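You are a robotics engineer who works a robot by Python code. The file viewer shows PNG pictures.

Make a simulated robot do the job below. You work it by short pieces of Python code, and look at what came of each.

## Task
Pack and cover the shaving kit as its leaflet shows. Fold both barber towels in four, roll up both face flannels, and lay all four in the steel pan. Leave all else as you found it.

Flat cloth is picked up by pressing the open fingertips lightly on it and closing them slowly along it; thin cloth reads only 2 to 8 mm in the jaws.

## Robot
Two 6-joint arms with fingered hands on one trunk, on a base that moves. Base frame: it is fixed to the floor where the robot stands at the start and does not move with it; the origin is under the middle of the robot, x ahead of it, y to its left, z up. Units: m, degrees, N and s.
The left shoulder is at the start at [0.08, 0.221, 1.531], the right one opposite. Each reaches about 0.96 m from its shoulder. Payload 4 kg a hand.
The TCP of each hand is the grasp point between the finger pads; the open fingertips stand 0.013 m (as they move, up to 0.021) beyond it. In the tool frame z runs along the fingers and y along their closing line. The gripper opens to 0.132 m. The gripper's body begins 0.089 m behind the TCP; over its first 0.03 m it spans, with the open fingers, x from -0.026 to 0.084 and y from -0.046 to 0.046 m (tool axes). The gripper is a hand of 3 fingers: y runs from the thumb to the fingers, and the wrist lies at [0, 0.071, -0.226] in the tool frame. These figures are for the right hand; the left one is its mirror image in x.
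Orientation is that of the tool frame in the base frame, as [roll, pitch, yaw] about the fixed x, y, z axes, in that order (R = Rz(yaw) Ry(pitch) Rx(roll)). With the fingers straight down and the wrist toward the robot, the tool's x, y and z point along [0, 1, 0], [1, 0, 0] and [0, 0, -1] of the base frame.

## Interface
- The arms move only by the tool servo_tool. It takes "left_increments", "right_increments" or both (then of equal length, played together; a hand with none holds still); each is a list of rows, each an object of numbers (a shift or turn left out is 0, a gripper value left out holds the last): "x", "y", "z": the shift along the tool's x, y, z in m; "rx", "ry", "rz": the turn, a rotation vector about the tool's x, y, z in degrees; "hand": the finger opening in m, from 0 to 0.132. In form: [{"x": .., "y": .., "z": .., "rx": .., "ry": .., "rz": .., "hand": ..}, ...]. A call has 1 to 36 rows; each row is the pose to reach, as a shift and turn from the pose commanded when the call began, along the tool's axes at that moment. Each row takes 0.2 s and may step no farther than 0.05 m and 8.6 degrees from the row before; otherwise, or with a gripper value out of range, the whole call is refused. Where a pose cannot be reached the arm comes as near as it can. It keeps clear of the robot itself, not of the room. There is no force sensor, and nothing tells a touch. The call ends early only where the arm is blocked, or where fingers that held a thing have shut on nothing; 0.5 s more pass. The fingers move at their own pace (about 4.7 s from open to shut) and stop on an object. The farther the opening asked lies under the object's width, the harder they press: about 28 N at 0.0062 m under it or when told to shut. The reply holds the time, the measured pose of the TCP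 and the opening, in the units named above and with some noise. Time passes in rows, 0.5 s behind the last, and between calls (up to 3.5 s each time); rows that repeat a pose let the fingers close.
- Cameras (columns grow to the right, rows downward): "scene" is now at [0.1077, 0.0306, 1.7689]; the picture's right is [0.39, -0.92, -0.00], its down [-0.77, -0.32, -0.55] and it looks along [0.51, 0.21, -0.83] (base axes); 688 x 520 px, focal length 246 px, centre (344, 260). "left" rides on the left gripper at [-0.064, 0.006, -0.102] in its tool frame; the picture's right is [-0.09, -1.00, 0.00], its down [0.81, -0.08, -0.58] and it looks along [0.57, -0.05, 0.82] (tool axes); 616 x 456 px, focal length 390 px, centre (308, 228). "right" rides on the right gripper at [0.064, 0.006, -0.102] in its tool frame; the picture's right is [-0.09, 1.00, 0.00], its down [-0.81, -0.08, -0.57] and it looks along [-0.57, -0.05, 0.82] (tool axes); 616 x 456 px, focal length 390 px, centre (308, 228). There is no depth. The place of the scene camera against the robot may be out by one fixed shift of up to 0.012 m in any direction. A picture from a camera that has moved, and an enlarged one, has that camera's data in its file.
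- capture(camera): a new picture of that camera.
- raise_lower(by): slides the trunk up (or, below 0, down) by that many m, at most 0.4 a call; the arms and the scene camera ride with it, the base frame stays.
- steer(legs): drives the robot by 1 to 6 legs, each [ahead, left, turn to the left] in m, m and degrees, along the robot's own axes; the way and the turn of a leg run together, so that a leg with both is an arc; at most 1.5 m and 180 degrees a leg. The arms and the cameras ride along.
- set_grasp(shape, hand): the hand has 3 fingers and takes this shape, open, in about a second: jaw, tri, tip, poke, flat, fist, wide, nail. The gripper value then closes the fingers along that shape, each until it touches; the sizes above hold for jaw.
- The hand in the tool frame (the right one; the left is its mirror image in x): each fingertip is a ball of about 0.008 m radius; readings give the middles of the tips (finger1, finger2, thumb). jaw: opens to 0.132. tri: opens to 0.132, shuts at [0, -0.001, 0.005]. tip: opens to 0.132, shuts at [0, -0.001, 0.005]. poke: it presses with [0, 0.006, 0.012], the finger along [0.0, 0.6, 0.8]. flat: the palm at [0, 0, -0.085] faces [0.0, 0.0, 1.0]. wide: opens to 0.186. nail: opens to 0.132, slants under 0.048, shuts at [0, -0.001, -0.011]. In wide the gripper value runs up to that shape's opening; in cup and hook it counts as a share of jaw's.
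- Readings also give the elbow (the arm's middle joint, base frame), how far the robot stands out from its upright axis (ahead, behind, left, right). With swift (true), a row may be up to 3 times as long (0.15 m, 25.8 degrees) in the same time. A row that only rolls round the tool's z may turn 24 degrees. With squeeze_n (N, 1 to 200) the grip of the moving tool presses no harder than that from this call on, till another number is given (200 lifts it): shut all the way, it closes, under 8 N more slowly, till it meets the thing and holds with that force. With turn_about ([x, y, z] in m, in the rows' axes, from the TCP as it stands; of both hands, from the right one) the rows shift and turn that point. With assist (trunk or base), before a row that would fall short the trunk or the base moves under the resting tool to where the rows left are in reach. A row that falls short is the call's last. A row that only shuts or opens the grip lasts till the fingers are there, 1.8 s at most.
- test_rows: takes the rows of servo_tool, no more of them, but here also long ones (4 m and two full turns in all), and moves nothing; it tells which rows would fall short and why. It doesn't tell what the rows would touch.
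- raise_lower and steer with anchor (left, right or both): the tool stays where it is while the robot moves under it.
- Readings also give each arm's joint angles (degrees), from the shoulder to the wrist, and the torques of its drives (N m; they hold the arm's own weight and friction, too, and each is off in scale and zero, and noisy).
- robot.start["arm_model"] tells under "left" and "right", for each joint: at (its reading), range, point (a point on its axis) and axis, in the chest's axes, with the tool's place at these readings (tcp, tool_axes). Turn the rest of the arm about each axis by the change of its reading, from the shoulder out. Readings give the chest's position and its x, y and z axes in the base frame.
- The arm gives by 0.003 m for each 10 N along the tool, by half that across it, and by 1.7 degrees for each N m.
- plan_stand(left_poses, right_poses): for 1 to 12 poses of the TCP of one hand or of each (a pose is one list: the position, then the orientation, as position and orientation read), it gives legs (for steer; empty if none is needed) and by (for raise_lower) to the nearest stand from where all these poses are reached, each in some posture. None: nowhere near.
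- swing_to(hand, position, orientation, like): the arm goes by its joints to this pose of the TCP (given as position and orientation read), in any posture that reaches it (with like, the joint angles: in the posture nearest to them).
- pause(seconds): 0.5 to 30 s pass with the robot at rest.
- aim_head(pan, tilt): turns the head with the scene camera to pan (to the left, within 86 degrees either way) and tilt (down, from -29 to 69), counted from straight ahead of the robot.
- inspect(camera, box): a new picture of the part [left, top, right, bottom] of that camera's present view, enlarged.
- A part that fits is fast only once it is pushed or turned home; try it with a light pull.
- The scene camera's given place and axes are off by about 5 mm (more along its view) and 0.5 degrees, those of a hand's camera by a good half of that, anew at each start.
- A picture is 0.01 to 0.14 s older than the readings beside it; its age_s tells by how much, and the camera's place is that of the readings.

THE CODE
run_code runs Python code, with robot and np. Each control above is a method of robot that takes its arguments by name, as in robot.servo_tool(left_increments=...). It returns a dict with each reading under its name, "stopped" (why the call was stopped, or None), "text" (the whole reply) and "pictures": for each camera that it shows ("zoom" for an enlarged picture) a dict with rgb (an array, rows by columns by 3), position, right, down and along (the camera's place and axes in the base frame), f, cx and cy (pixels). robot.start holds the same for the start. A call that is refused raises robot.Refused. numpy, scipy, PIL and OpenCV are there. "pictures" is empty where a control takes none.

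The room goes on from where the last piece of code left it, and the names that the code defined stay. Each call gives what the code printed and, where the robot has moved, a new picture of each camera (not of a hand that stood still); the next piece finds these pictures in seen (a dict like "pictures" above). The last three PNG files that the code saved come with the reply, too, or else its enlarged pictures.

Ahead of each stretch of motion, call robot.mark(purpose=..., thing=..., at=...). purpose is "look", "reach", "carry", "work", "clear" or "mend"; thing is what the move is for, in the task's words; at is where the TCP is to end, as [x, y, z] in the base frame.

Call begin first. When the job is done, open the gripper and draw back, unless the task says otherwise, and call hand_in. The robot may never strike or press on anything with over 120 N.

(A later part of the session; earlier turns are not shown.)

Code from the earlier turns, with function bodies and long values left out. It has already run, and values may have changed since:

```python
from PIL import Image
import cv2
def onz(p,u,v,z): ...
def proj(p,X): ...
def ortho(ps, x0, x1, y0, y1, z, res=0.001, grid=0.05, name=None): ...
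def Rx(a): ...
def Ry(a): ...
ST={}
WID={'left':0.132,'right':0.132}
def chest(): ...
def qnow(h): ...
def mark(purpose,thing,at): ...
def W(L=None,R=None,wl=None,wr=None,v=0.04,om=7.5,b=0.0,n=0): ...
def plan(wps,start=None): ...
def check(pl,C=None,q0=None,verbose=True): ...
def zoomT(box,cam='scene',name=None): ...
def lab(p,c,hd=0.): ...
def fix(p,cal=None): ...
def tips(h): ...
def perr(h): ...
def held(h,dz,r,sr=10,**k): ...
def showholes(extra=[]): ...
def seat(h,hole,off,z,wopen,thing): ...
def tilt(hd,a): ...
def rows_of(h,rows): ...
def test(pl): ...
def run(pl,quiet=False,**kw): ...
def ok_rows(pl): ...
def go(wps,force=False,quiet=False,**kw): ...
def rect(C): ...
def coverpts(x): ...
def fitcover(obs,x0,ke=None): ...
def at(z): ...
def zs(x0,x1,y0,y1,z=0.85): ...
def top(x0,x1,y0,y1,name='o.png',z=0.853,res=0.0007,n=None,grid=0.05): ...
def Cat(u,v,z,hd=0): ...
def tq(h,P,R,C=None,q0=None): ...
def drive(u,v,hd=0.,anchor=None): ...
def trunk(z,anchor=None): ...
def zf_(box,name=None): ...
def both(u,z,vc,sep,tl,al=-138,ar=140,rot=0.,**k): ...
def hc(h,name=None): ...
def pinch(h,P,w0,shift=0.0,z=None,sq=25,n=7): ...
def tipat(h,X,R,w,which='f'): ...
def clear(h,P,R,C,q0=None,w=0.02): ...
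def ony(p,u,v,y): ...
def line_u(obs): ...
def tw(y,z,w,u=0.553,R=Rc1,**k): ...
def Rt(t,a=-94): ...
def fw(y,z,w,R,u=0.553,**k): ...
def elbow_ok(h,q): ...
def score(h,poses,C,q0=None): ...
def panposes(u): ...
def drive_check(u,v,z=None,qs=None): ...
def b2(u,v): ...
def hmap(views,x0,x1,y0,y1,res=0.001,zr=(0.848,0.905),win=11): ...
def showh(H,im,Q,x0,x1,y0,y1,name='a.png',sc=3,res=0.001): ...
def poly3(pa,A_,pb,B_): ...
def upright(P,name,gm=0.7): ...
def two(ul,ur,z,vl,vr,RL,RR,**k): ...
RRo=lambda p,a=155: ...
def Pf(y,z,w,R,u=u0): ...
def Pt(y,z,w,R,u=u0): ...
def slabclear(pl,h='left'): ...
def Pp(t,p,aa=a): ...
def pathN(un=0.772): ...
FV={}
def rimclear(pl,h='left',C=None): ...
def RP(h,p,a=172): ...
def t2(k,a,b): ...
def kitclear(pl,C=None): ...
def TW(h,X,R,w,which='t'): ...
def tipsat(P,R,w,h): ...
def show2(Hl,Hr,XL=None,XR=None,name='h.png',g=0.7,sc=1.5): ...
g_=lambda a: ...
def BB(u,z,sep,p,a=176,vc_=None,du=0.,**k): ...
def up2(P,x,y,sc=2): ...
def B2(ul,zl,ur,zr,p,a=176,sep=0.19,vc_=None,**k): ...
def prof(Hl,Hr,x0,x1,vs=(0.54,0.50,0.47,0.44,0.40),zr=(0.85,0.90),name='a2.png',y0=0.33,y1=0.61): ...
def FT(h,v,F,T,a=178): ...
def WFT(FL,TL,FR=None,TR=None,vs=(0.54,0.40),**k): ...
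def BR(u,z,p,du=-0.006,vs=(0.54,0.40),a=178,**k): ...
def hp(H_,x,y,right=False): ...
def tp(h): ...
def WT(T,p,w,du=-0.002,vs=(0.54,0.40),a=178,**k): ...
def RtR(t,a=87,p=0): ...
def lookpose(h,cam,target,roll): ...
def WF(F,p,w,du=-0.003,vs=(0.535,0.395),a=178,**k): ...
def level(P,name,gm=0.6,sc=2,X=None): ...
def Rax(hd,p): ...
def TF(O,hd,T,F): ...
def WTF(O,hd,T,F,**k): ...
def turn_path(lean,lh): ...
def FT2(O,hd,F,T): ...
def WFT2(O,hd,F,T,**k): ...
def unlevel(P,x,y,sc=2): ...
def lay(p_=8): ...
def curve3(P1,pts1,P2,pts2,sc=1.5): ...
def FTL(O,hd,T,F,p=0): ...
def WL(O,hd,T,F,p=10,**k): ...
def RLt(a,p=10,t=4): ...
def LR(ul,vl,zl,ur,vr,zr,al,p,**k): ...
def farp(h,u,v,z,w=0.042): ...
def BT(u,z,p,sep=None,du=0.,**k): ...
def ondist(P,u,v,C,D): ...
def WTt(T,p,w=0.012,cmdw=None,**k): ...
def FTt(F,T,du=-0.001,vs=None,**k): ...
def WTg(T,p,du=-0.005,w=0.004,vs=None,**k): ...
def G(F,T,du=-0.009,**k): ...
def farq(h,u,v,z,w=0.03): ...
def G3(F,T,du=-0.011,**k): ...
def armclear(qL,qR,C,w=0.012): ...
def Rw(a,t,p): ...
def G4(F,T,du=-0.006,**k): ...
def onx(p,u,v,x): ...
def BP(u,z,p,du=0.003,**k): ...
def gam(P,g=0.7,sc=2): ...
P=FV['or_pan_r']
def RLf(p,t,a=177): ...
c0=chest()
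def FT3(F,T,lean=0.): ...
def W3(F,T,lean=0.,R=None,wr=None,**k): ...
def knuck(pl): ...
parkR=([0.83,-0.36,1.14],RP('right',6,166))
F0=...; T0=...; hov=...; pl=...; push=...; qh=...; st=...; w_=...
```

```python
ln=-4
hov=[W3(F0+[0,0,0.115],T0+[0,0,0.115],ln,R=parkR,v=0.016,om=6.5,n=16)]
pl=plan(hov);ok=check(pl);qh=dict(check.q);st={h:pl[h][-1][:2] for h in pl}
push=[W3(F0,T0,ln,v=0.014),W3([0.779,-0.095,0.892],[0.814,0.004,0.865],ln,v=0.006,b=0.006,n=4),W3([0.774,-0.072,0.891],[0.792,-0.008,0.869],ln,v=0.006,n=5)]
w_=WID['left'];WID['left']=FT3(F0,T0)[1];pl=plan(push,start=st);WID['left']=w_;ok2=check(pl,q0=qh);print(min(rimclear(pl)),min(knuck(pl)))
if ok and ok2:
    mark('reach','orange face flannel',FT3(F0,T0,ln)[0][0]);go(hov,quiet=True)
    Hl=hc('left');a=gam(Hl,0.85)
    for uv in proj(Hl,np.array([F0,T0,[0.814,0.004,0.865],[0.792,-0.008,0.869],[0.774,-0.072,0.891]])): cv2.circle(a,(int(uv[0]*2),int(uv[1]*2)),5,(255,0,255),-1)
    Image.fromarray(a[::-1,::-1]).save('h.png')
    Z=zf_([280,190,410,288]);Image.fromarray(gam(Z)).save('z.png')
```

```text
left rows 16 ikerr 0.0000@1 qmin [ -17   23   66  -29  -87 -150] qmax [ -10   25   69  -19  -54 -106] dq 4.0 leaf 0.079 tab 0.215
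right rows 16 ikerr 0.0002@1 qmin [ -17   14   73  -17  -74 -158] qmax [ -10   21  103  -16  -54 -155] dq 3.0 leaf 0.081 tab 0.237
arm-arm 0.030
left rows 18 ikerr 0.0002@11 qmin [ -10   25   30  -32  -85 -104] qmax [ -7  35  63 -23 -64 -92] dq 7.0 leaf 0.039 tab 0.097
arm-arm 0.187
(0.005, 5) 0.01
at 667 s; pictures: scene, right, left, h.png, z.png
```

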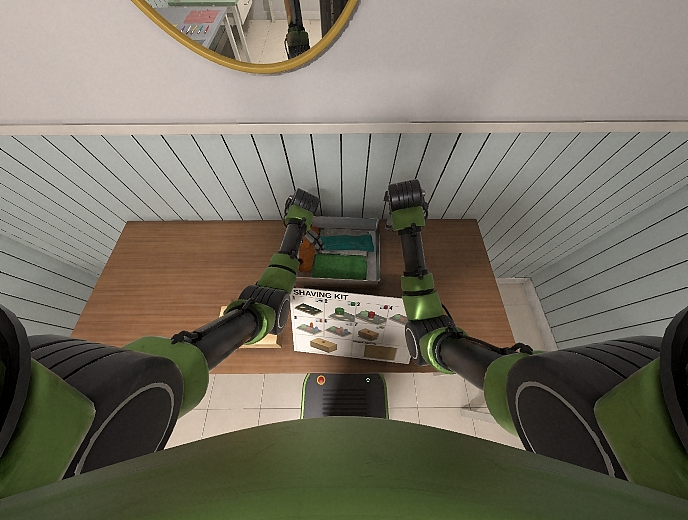

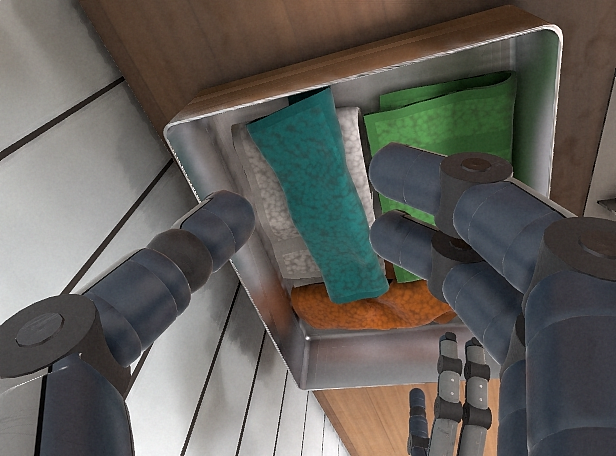

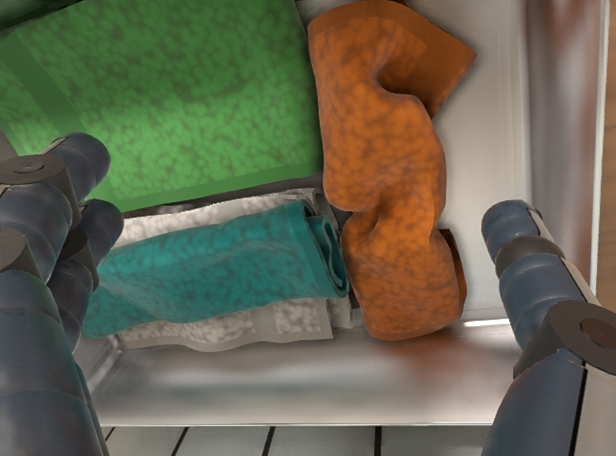

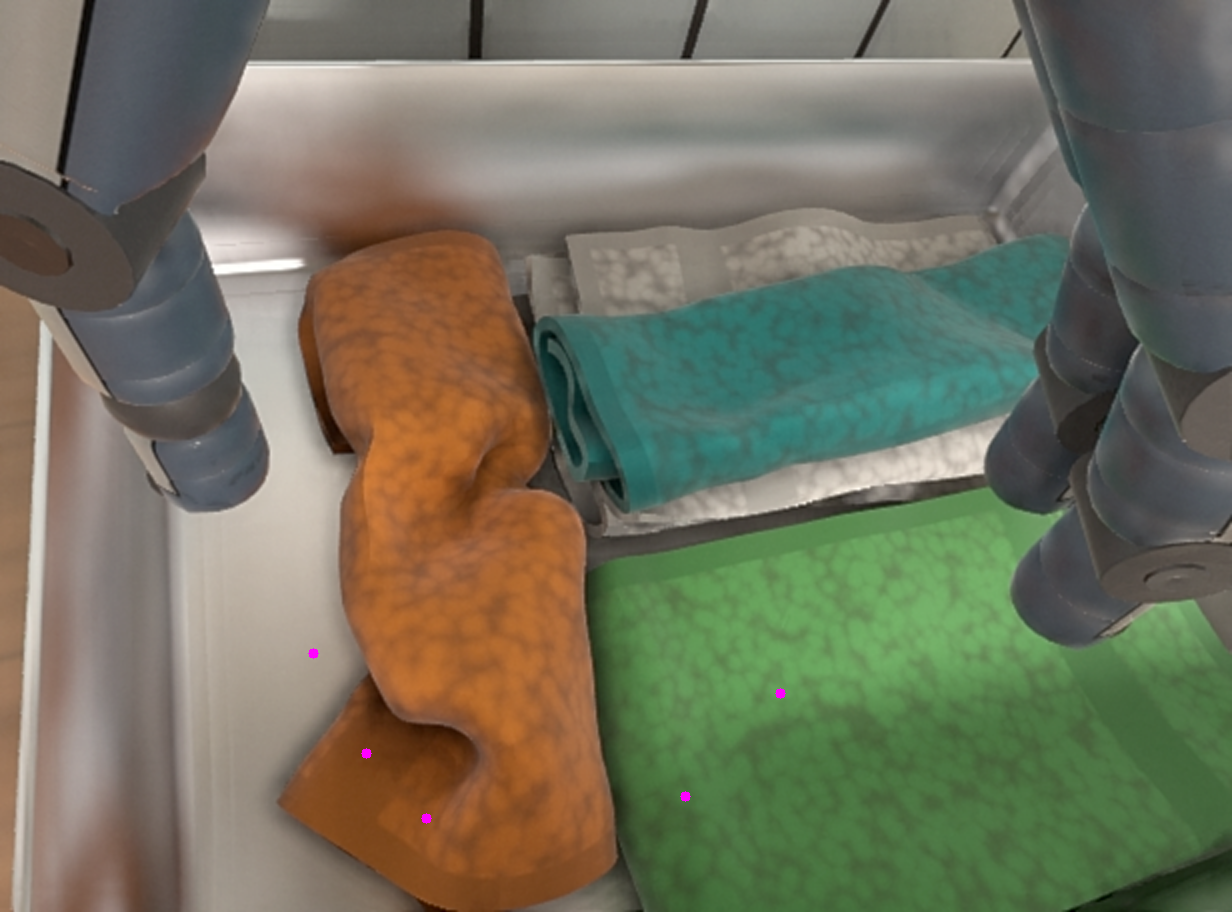

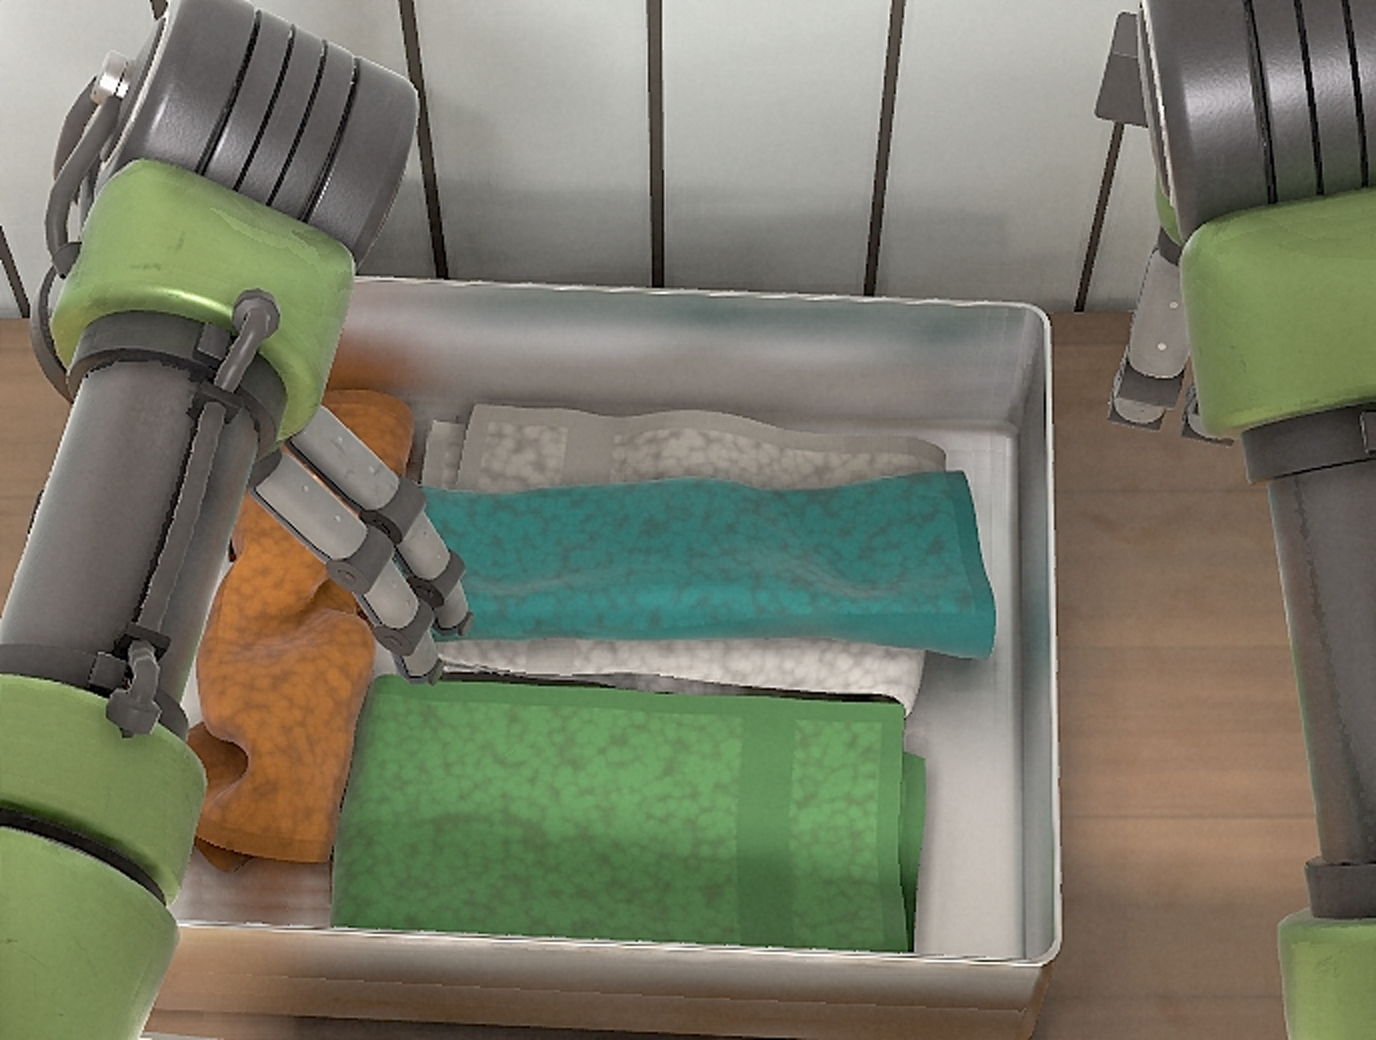

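```python
E=fix(lab(zoomT([270,180,400,310],'left'),'left'));level(E,'e.png',gm=0.6)
E2=fix(lab(zoomT([235,70,355,160],'right'),'right'));level(E2,'e2.png',gm=0.5)
FV['teal_endL']=E;FV['teal_endR']=E2;FV['or_l2']=Hl
```

```text
at 667 s; pictures: e.png, e2.png
```

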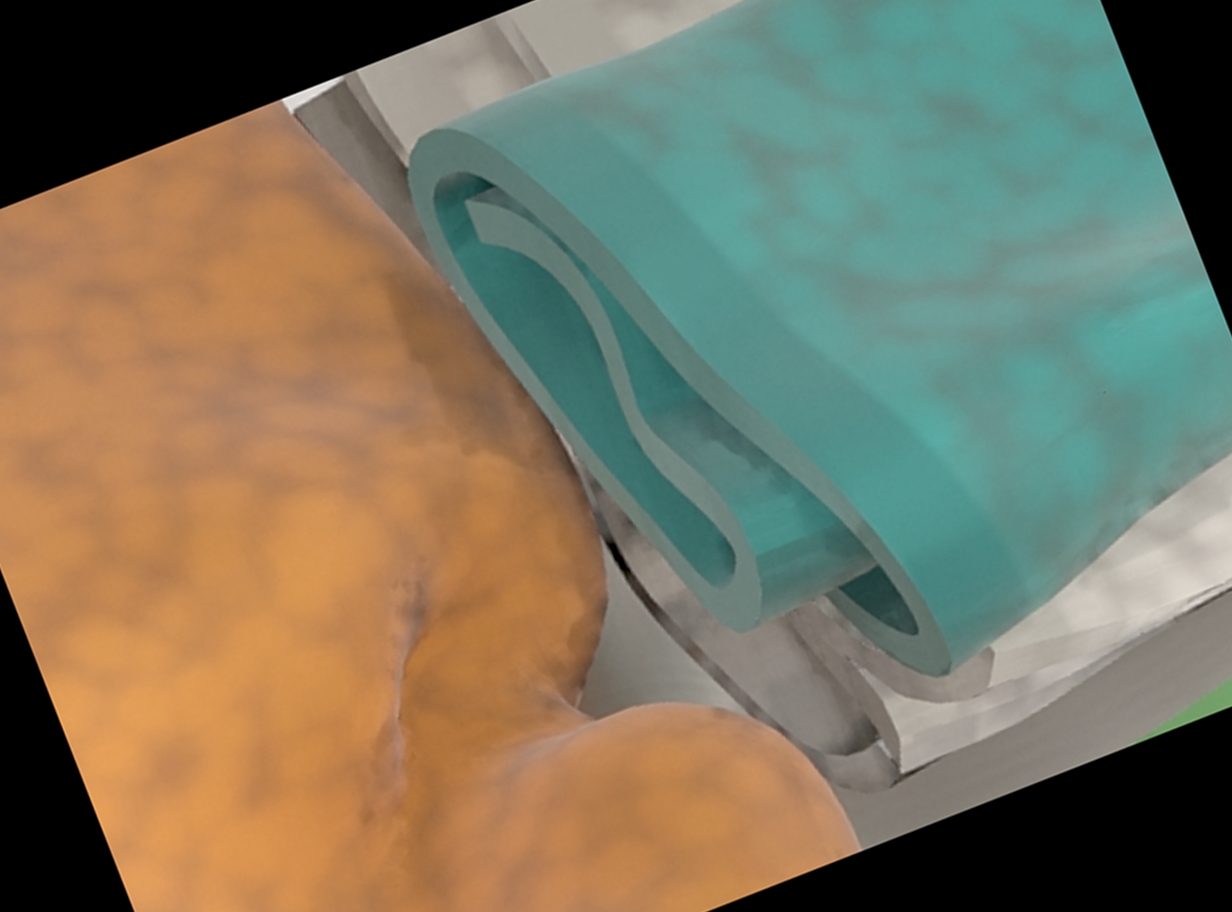

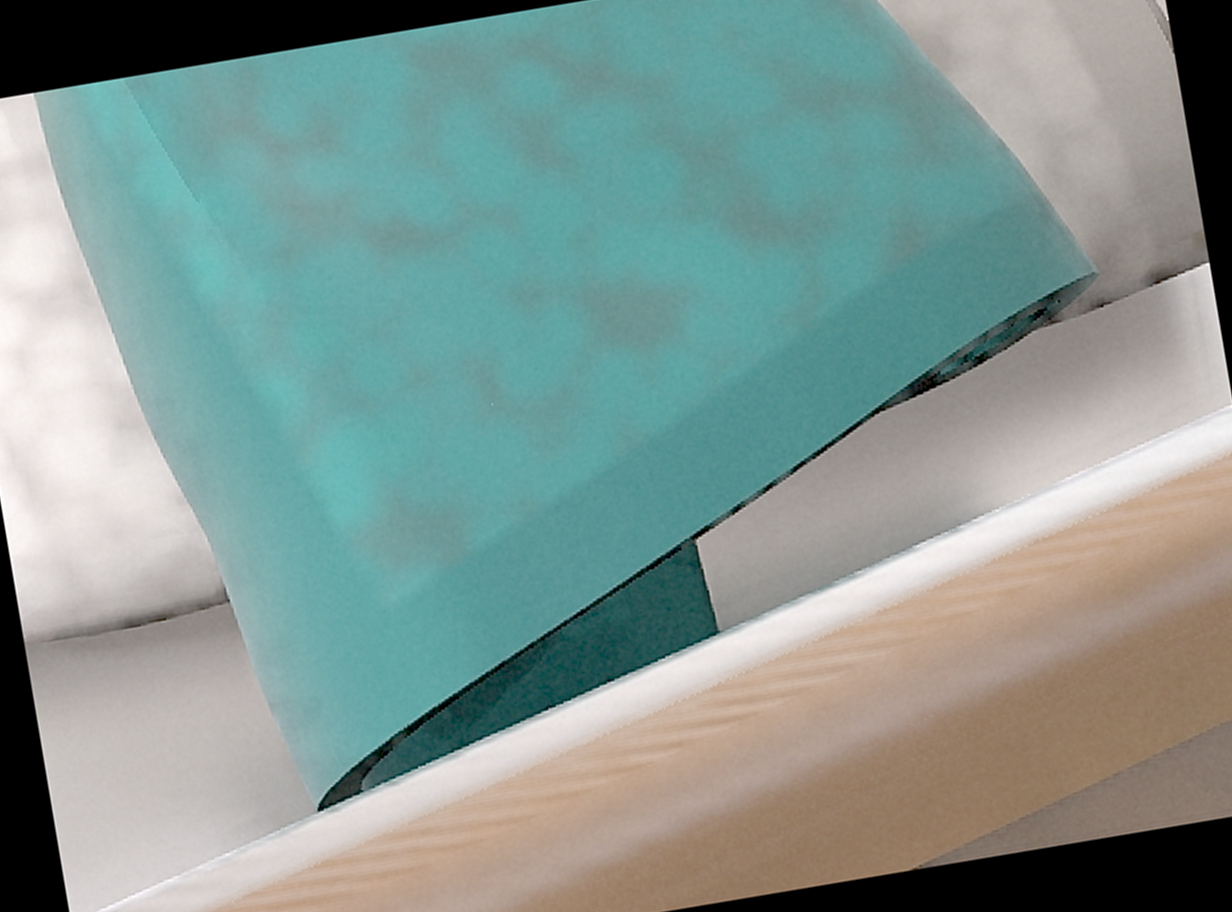

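```python
F0=np.array([0.781,-0.099,0.892]);T0=np.array([0.841,0.019,0.865])
for ln in (-6,-8):
    push=[W3(F0,T0,ln,v=0.014),W3([0.772,-0.090,0.892],[0.812,0.011,0.864],ln-2,v=0.006,b=0.006,n=4),W3([0.772,-0.070,0.891],[0.788,-0.002,0.867],ln-5,v=0.006,n=5)]
    pl=plan(push);check(pl);print(min(rimclear(pl)),min(knuck(pl)),[round(float(r[2]),3) for r in pl['left']])
```

```text
left rows 18 ikerr 0.0001@10 qmin [ -10   25   30  -32  -85 -105] qmax [ -7  34  63 -23 -64 -93] dq 7.0 leaf 0.061 tab 0.094
arm-arm 0.190
(0.001, 5) 0.006 [0.12, 0.12, 0.12, 0.12, 0.12, 0.119, 0.119, 0.119, 0.119, 0.113, 0.108, 0.102, 0.096, 0.089, 0.081, 0.073, 0.066, 0.058]
left rows 18 ikerr 0.0002@10 qmin [ -10   26   21  -33  -85 -105] qmax [ -7  39  63 -24 -63 -92] dq 11.0 leaf 0.070 tab 0.093
arm-arm 0.189
(0.002, 5) 0.006 [0.12, 0.12, 0.12, 0.12, 0.12, 0.119, 0.119, 0.119, 0.119, 0.113, 0.108, 0.102, 0.096, 0.089, 0.081, 0.073, 0.066, 0.058]
at 667 s; pictures: none, as the robot has not moved
```

```python
ln=-6
push=[W3(F0,T0,ln,v=0.014),W3([0.772,-0.090,0.892],[0.812,0.011,0.864],ln-2,v=0.006,b=0.006,n=4),W3([0.772,-0.070,0.891],[0.788,-0.002,0.867],ln-5,v=0.006,n=5)]
mark('mend','orange face flannel',push[-1]['left'][0]);go(push,quiet=True,squeeze_n=12)
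def lookL(X=None):
    global Hl,Z
    Hl=hc('left');a=gam(Hl,0.75)
    if X is not None:
        for uv in proj(Hl,np.array(X)): cv2.circle(a,(int(uv[0]*2),int(uv[1]*2)),5,(255,0,255),-1)
    Image.fromarray(a[::-1,::-1]).save('h.png')
    Z=zf_([280,205,380,281]);Image.fromarray(gam(Z)).save('z.png');print(tips('left').round(3),ST['left_gripper_width'])
lookL()
```

```text
[[ 0.761 -0.069  0.894]
 [ 0.783 -0.076  0.889]
 [ 0.789 -0.003  0.868]] 0.0585
at 671 s; pictures: scene, left, h.png, z.png
```

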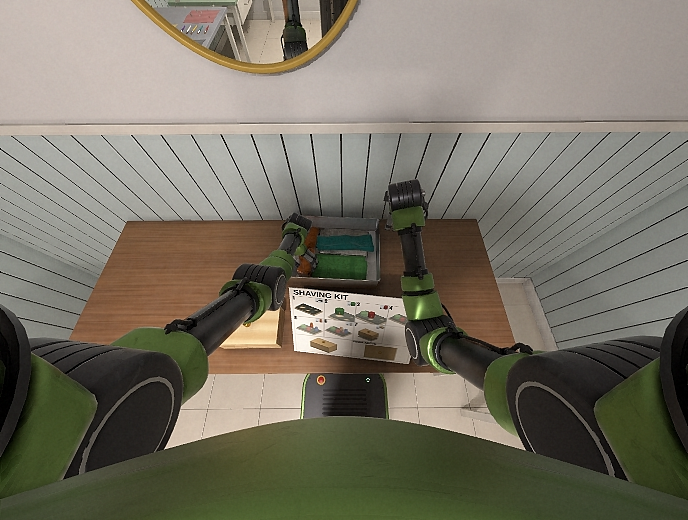

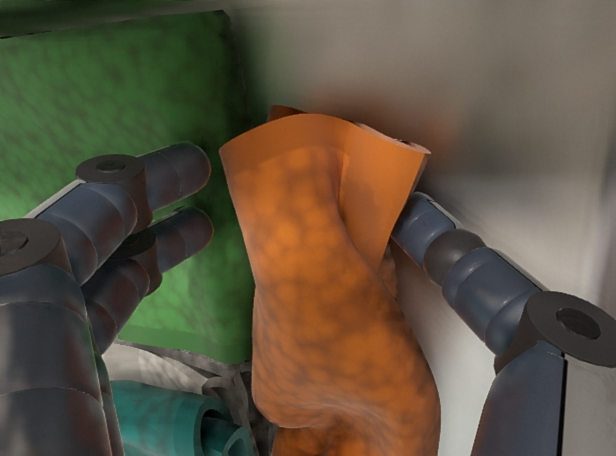

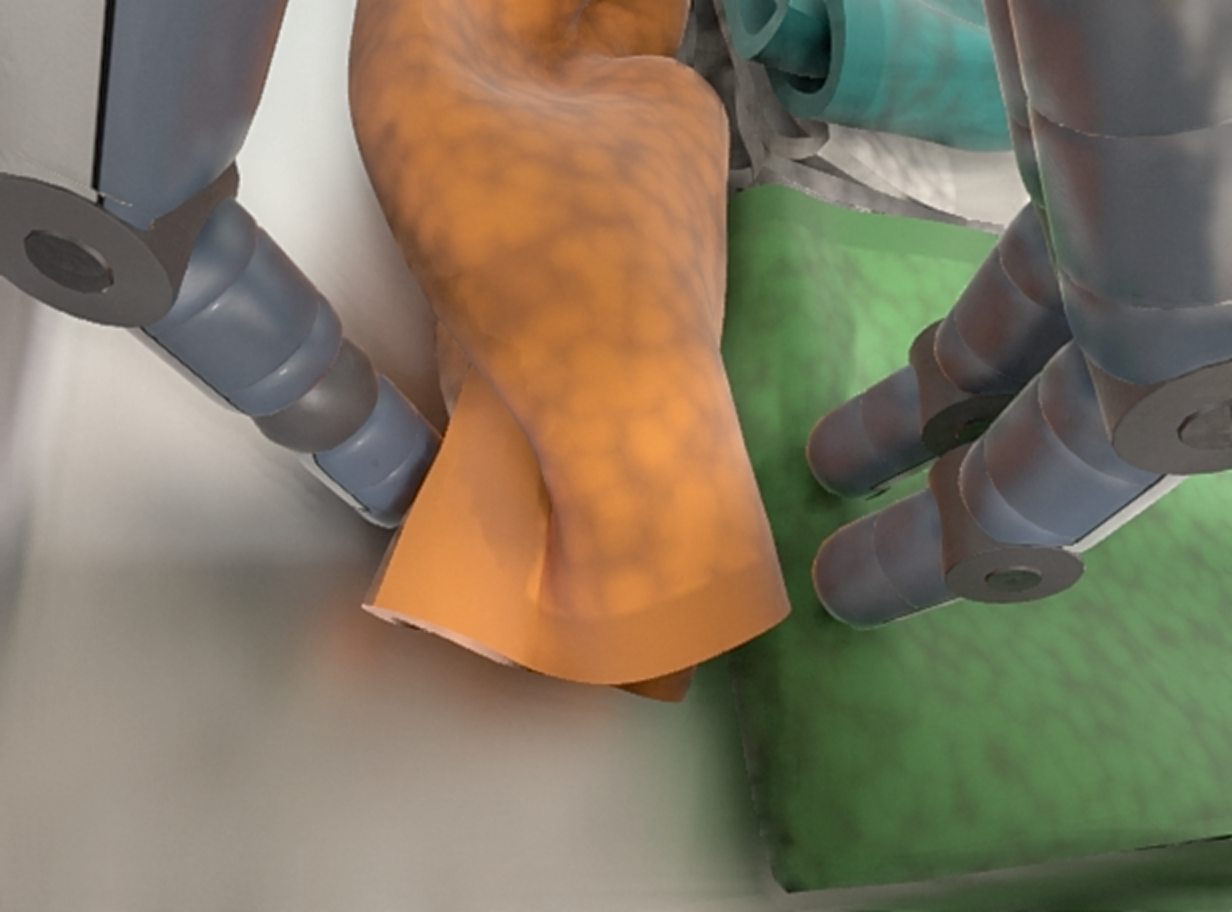

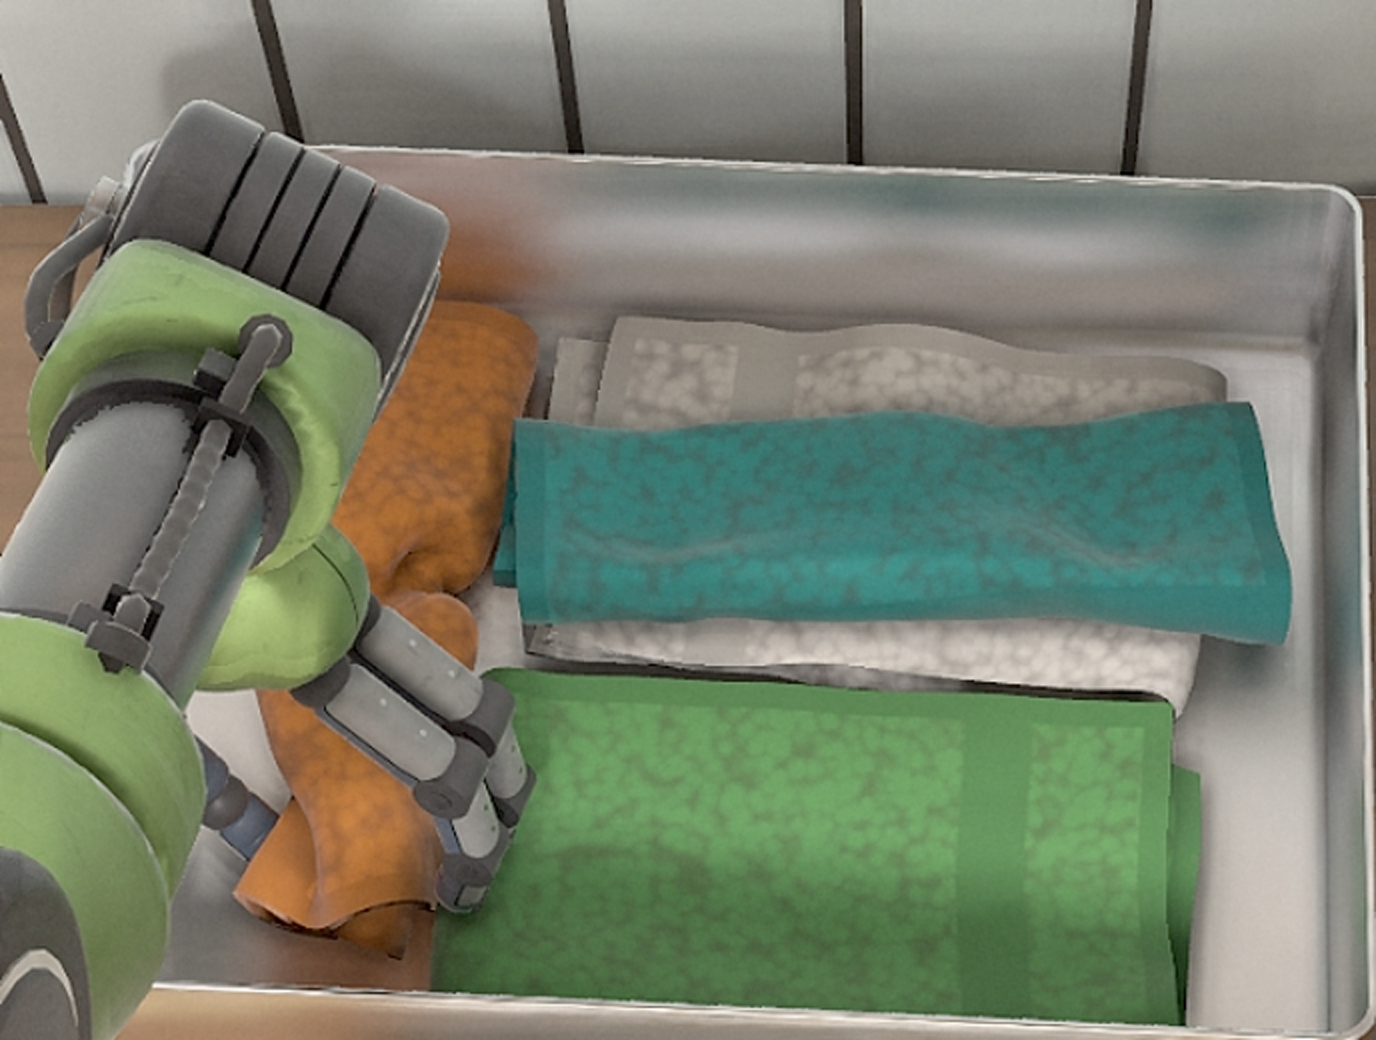

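```python
pin=[W3([0.782,-0.053,0.890],[0.789,-0.008,0.870],-12,v=0.006,n=5,b=0.004),W3([0.788,-0.036,0.879],[0.789,-0.016,0.873],-13,v=0.006,n=6)]
pin[-1]['wleft']=0.0
pl=plan(pin);check(pl);print(min(rimclear(pl)),min(knuck(pl)),[round(float(r[2]),3) for r in pl['left']]);qh=dict(check.q);st={'left':pl['left'][-1][:2]}
p0,R0=st['left']
pull=[W(L=(p0+[-0.008,0.002,0.012],R0@Ry(-2)),v=0.007,b=0.004),W(L=(p0+[-0.026,0.003,0.011],R0@Ry(-5)),v=0.007,b=0.003),W(L=(p0+[-0.028,0.003,0.0],R0@Ry(-6)),v=0.007)]
w_=WID['left'];WID['left']=0.015;pl=plan(pull,start=st);WID['left']=w_;check(pl,q0=qh);print(min(rimclear(pl)),min(knuck(pl)),p0)
```

```text
left rows 11 ikerr 0.0041@10 qmin [ -6  34   8 -25 -72 -93] qmax [ -4  45  30 -19 -67 -80] dq 4.0 leaf 0.070 tab 0.091
arm-arm 0.236
(0.016, 5) 0.001 [0.053, 0.048, 0.043, 0.039, 0.034, 0.028, 0.022, 0.017, 0.011, 0.006, 0.0]
left rows 7 ikerr 0.0466@4 qmin [ -6  43   2 -25 -71 -84] qmax [ -6  50  12 -24 -66 -81] dq 8.0 leaf 0.105 tab 0.091
arm-arm 0.229
(0.019, 2) -0.001 [ 0.7896 -0.0248  0.8802]
at 671 s; pictures: none, as the robot has not moved
```

```python
pin=[W3([0.781,-0.053,0.890],[0.789,-0.008,0.871],-9,v=0.006,n=5,b=0.004),W3([0.786,-0.037,0.878],[0.789,-0.017,0.874],-7,v=0.006,n=6)]
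pin[-1]['wleft']=0.0
pl=plan(pin);check(pl);print(min(rimclear(pl)),min(knuck(pl)),[round(float(r[2]),3) for r in pl['left']]);qh=dict(check.q);st={'left':pl['left'][-1][:2]}
p0,R0=st['left']
pull=[W(L=(p0+[-0.008,0.002,0.012],R0@Ry(-1)),v=0.007,b=0.004),W(L=(p0+[-0.026,0.003,0.011],R0@Ry(-4)),v=0.007,b=0.003),W(L=(p0+[-0.028,0.003,0.0],R0@Ry(-5)),v=0.007)]
w_=WID['left'];WID['left']=0.015;pl=plan(pull,start=st);WID['left']=w_;check(pl,q0=qh);print(min(rimclear(pl)),min(knuck(pl)),p0)
```

```text
left rows 11 ikerr 0.0002@0 qmin [ -9  30  32 -30 -75 -93] qmax [ -4  33  37 -20 -73 -83] dq 2.0 leaf 0.051 tab 0.094
arm-arm 0.228
(0.016, 5) 0.001 [0.053, 0.048, 0.043, 0.038, 0.033, 0.028, 0.022, 0.017, 0.011, 0.006, 0.0]
left rows 7 ikerr 0.0002@1 qmin [ -9  26  40 -30 -82 -87] qmax [ -9  29  45 -29 -77 -84] dq 3.0 leaf 0.041 tab 0.095
arm-arm 0.226
(0.031, 5) 0.004 [ 0.7882 -0.0262  0.8804]
at 671 s; pictures: none, as the robot has not moved
```

```python
mark('mend','orange face flannel',p0+[-0.028,0.003,0.0]);go(pin,quiet=True,squeeze_n=10)
print(ST['left_gripper_width'],tips('left').round(3))
if ST['left_gripper_width']<0.03:
    go(pull,quiet=True)
lookL()
```

```text
0.0175 [[ 0.775 -0.04   0.882]
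 [ 0.798 -0.043  0.879]
 [ 0.791 -0.015  0.877]]
[[ 0.746 -0.036  0.883]
 [ 0.769 -0.041  0.878]
 [ 0.762 -0.013  0.877]] 0.015
at 676 s; pictures: scene, left, h.png, z.png
```

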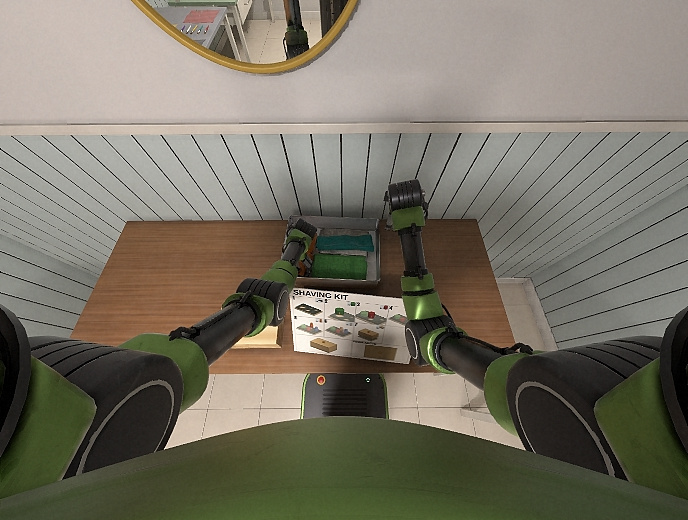

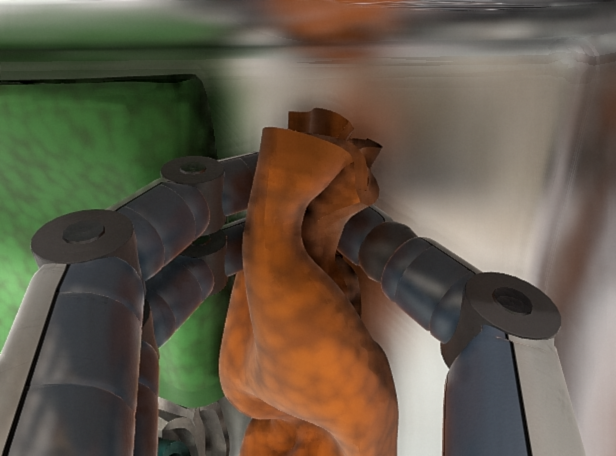

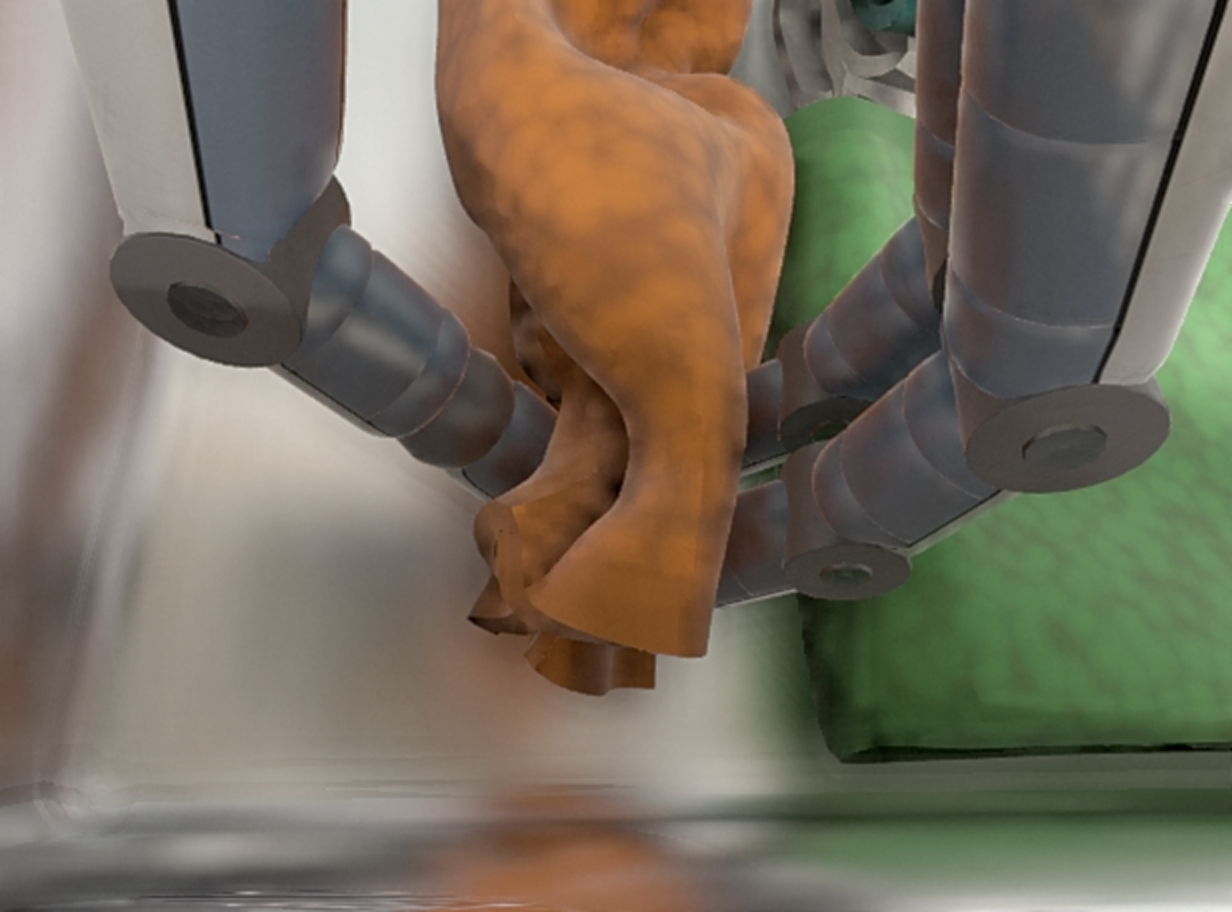

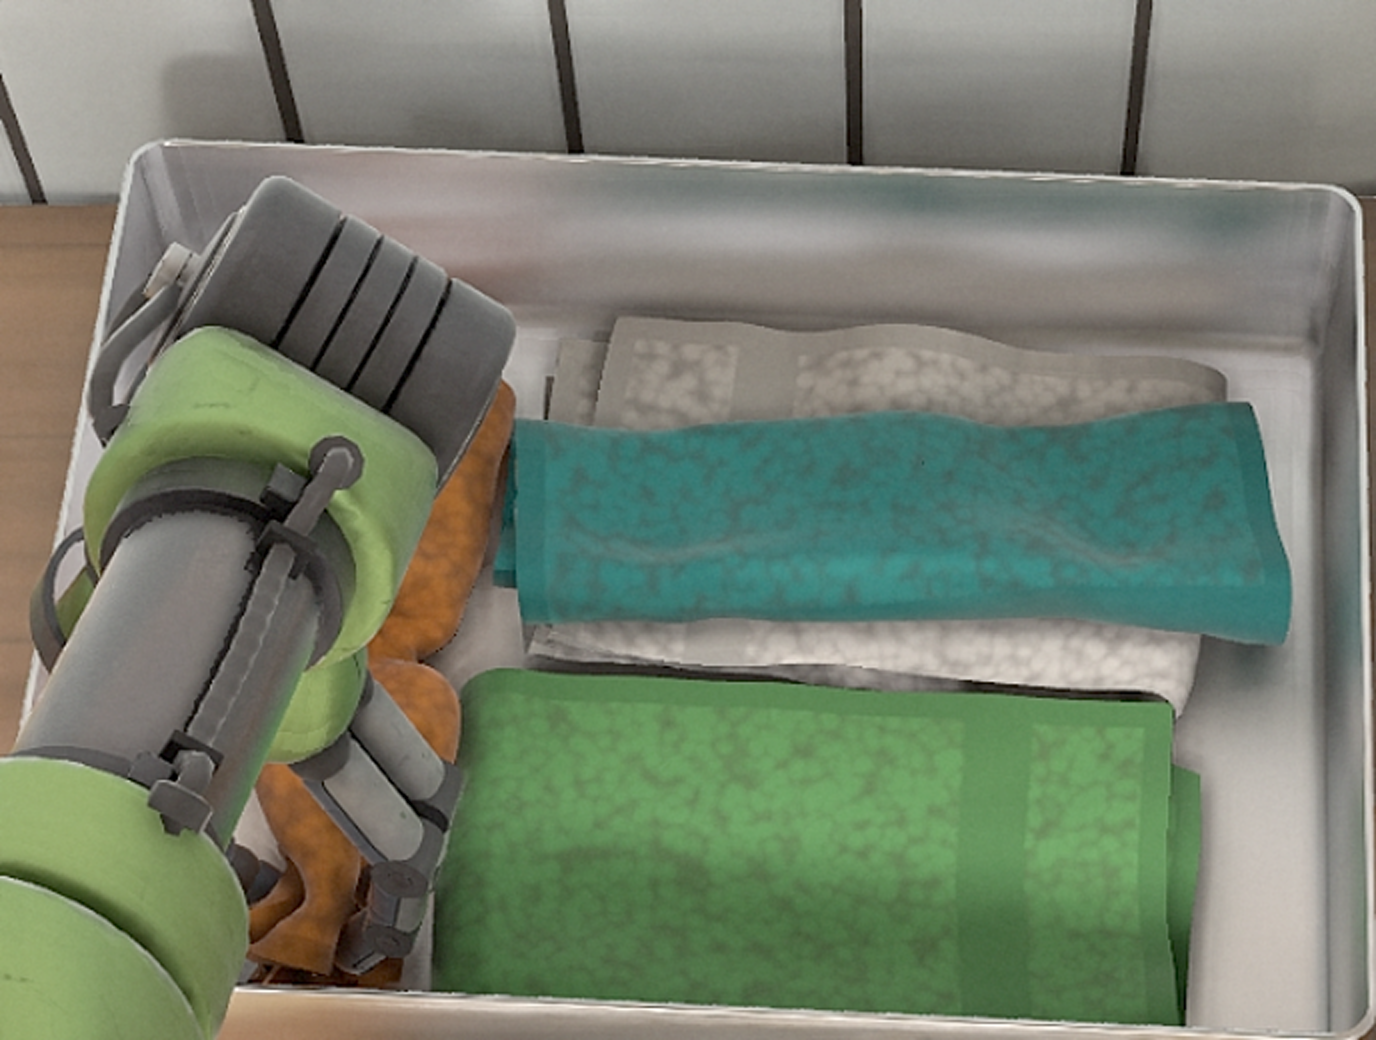

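```python
rel=[W3([0.759,-0.056,0.891],[0.763,-0.004,0.876],-11,v=0.006,n=5,b=0.003),W3([0.762,-0.060,0.925],[0.766,0.000,0.912],-10,v=0.009,b=0.01),W3([0.775,-0.075,1.02],[0.779,0.005,1.01],-4,v=0.02)]
pl=plan(rel);check(pl);print(min(rimclear(pl)),min(knuck(pl)))
mark('clear','orange face flannel',rel[-1]['left'][0]);go(rel,quiet=True)
lookL()
```

```text
left rows 14 ikerr 0.0001@0 qmin [ -11   20   41  -33 -104  -89] qmax [ -7  28  78 -24 -81 -86] dq 5.0 leaf 0.042 tab 0.096
arm-arm 0.182
(0.02, 5) 0.003
[[ 0.762 -0.076  1.021]
 [ 0.786 -0.078  1.02 ]
 [ 0.779  0.004  1.011]] 0.0635
at 679 s; pictures: scene, left, h.png, z.png
```

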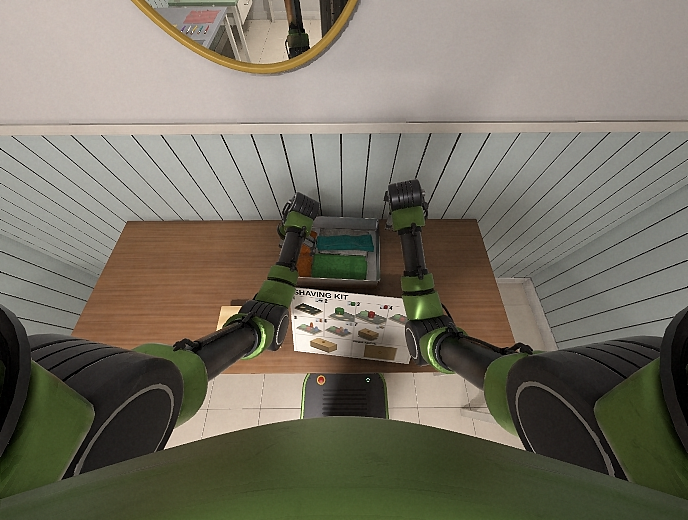

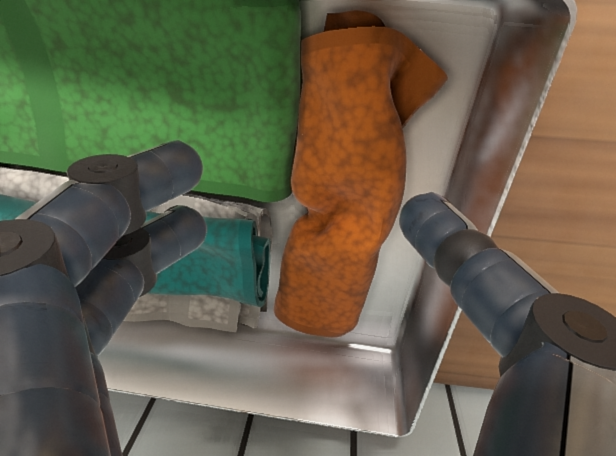

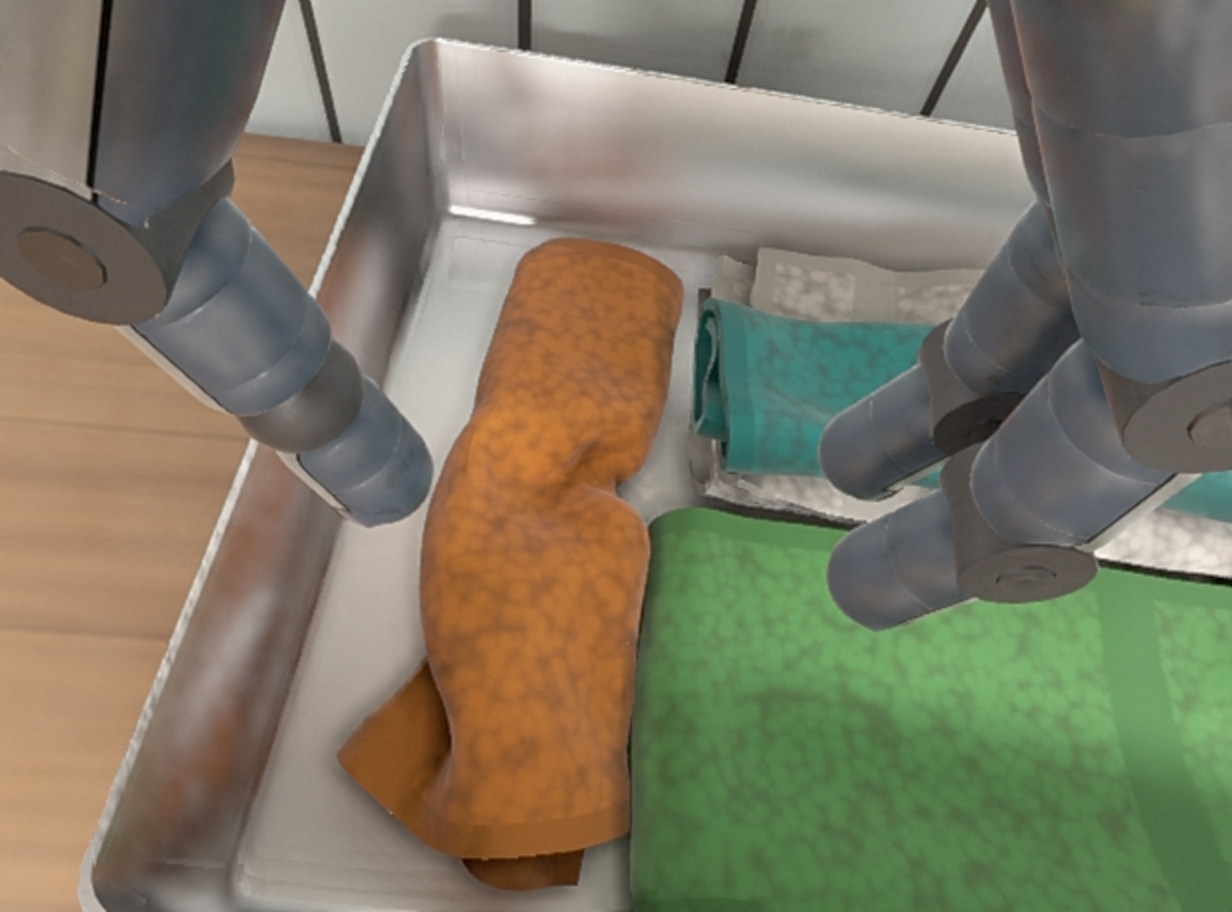

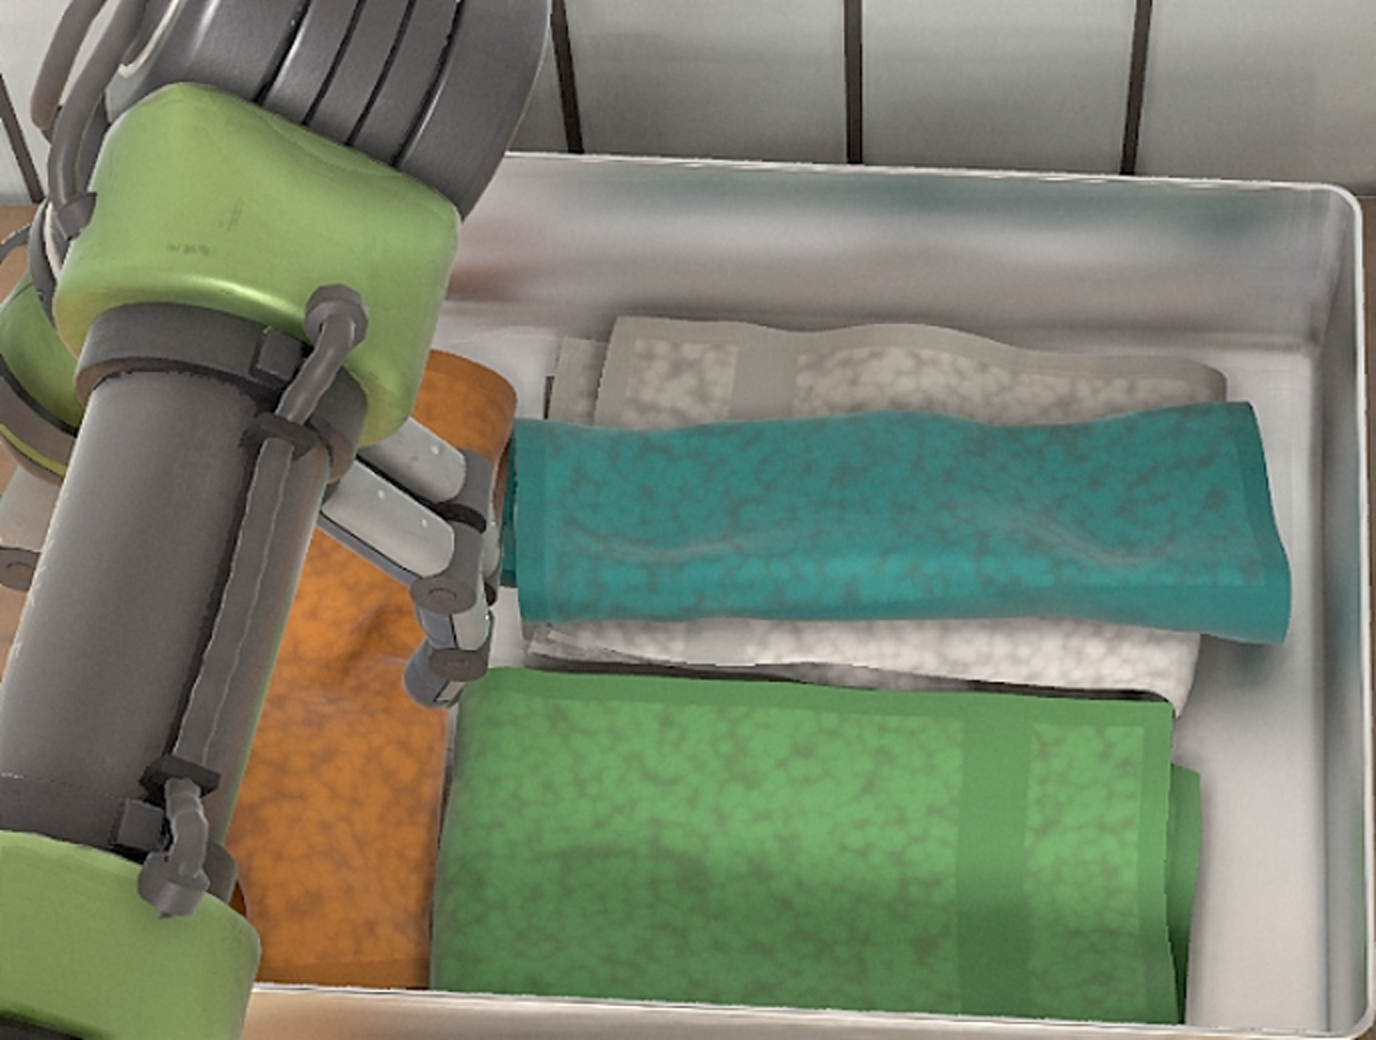

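```python
FV['or_l3']=Hl
o=ortho([Hl],0.70,1.01,-0.12,0.08,0.872,res=0.00035,grid=0.02,name='o.png')
E=fix(lab(zoomT([290,0,470,133],'left'),'left'));Image.fromarray(gam(E,0.55)[::-1,::-1]).save('e.png')
Er=hc('right');E2=fix(lab(zoomT([280,255,480,350],'right'),'right'));level(E2,'e2.png',gm=0.6)
```

```text
at 679 s; pictures: o.png, e.png, e2.png
```

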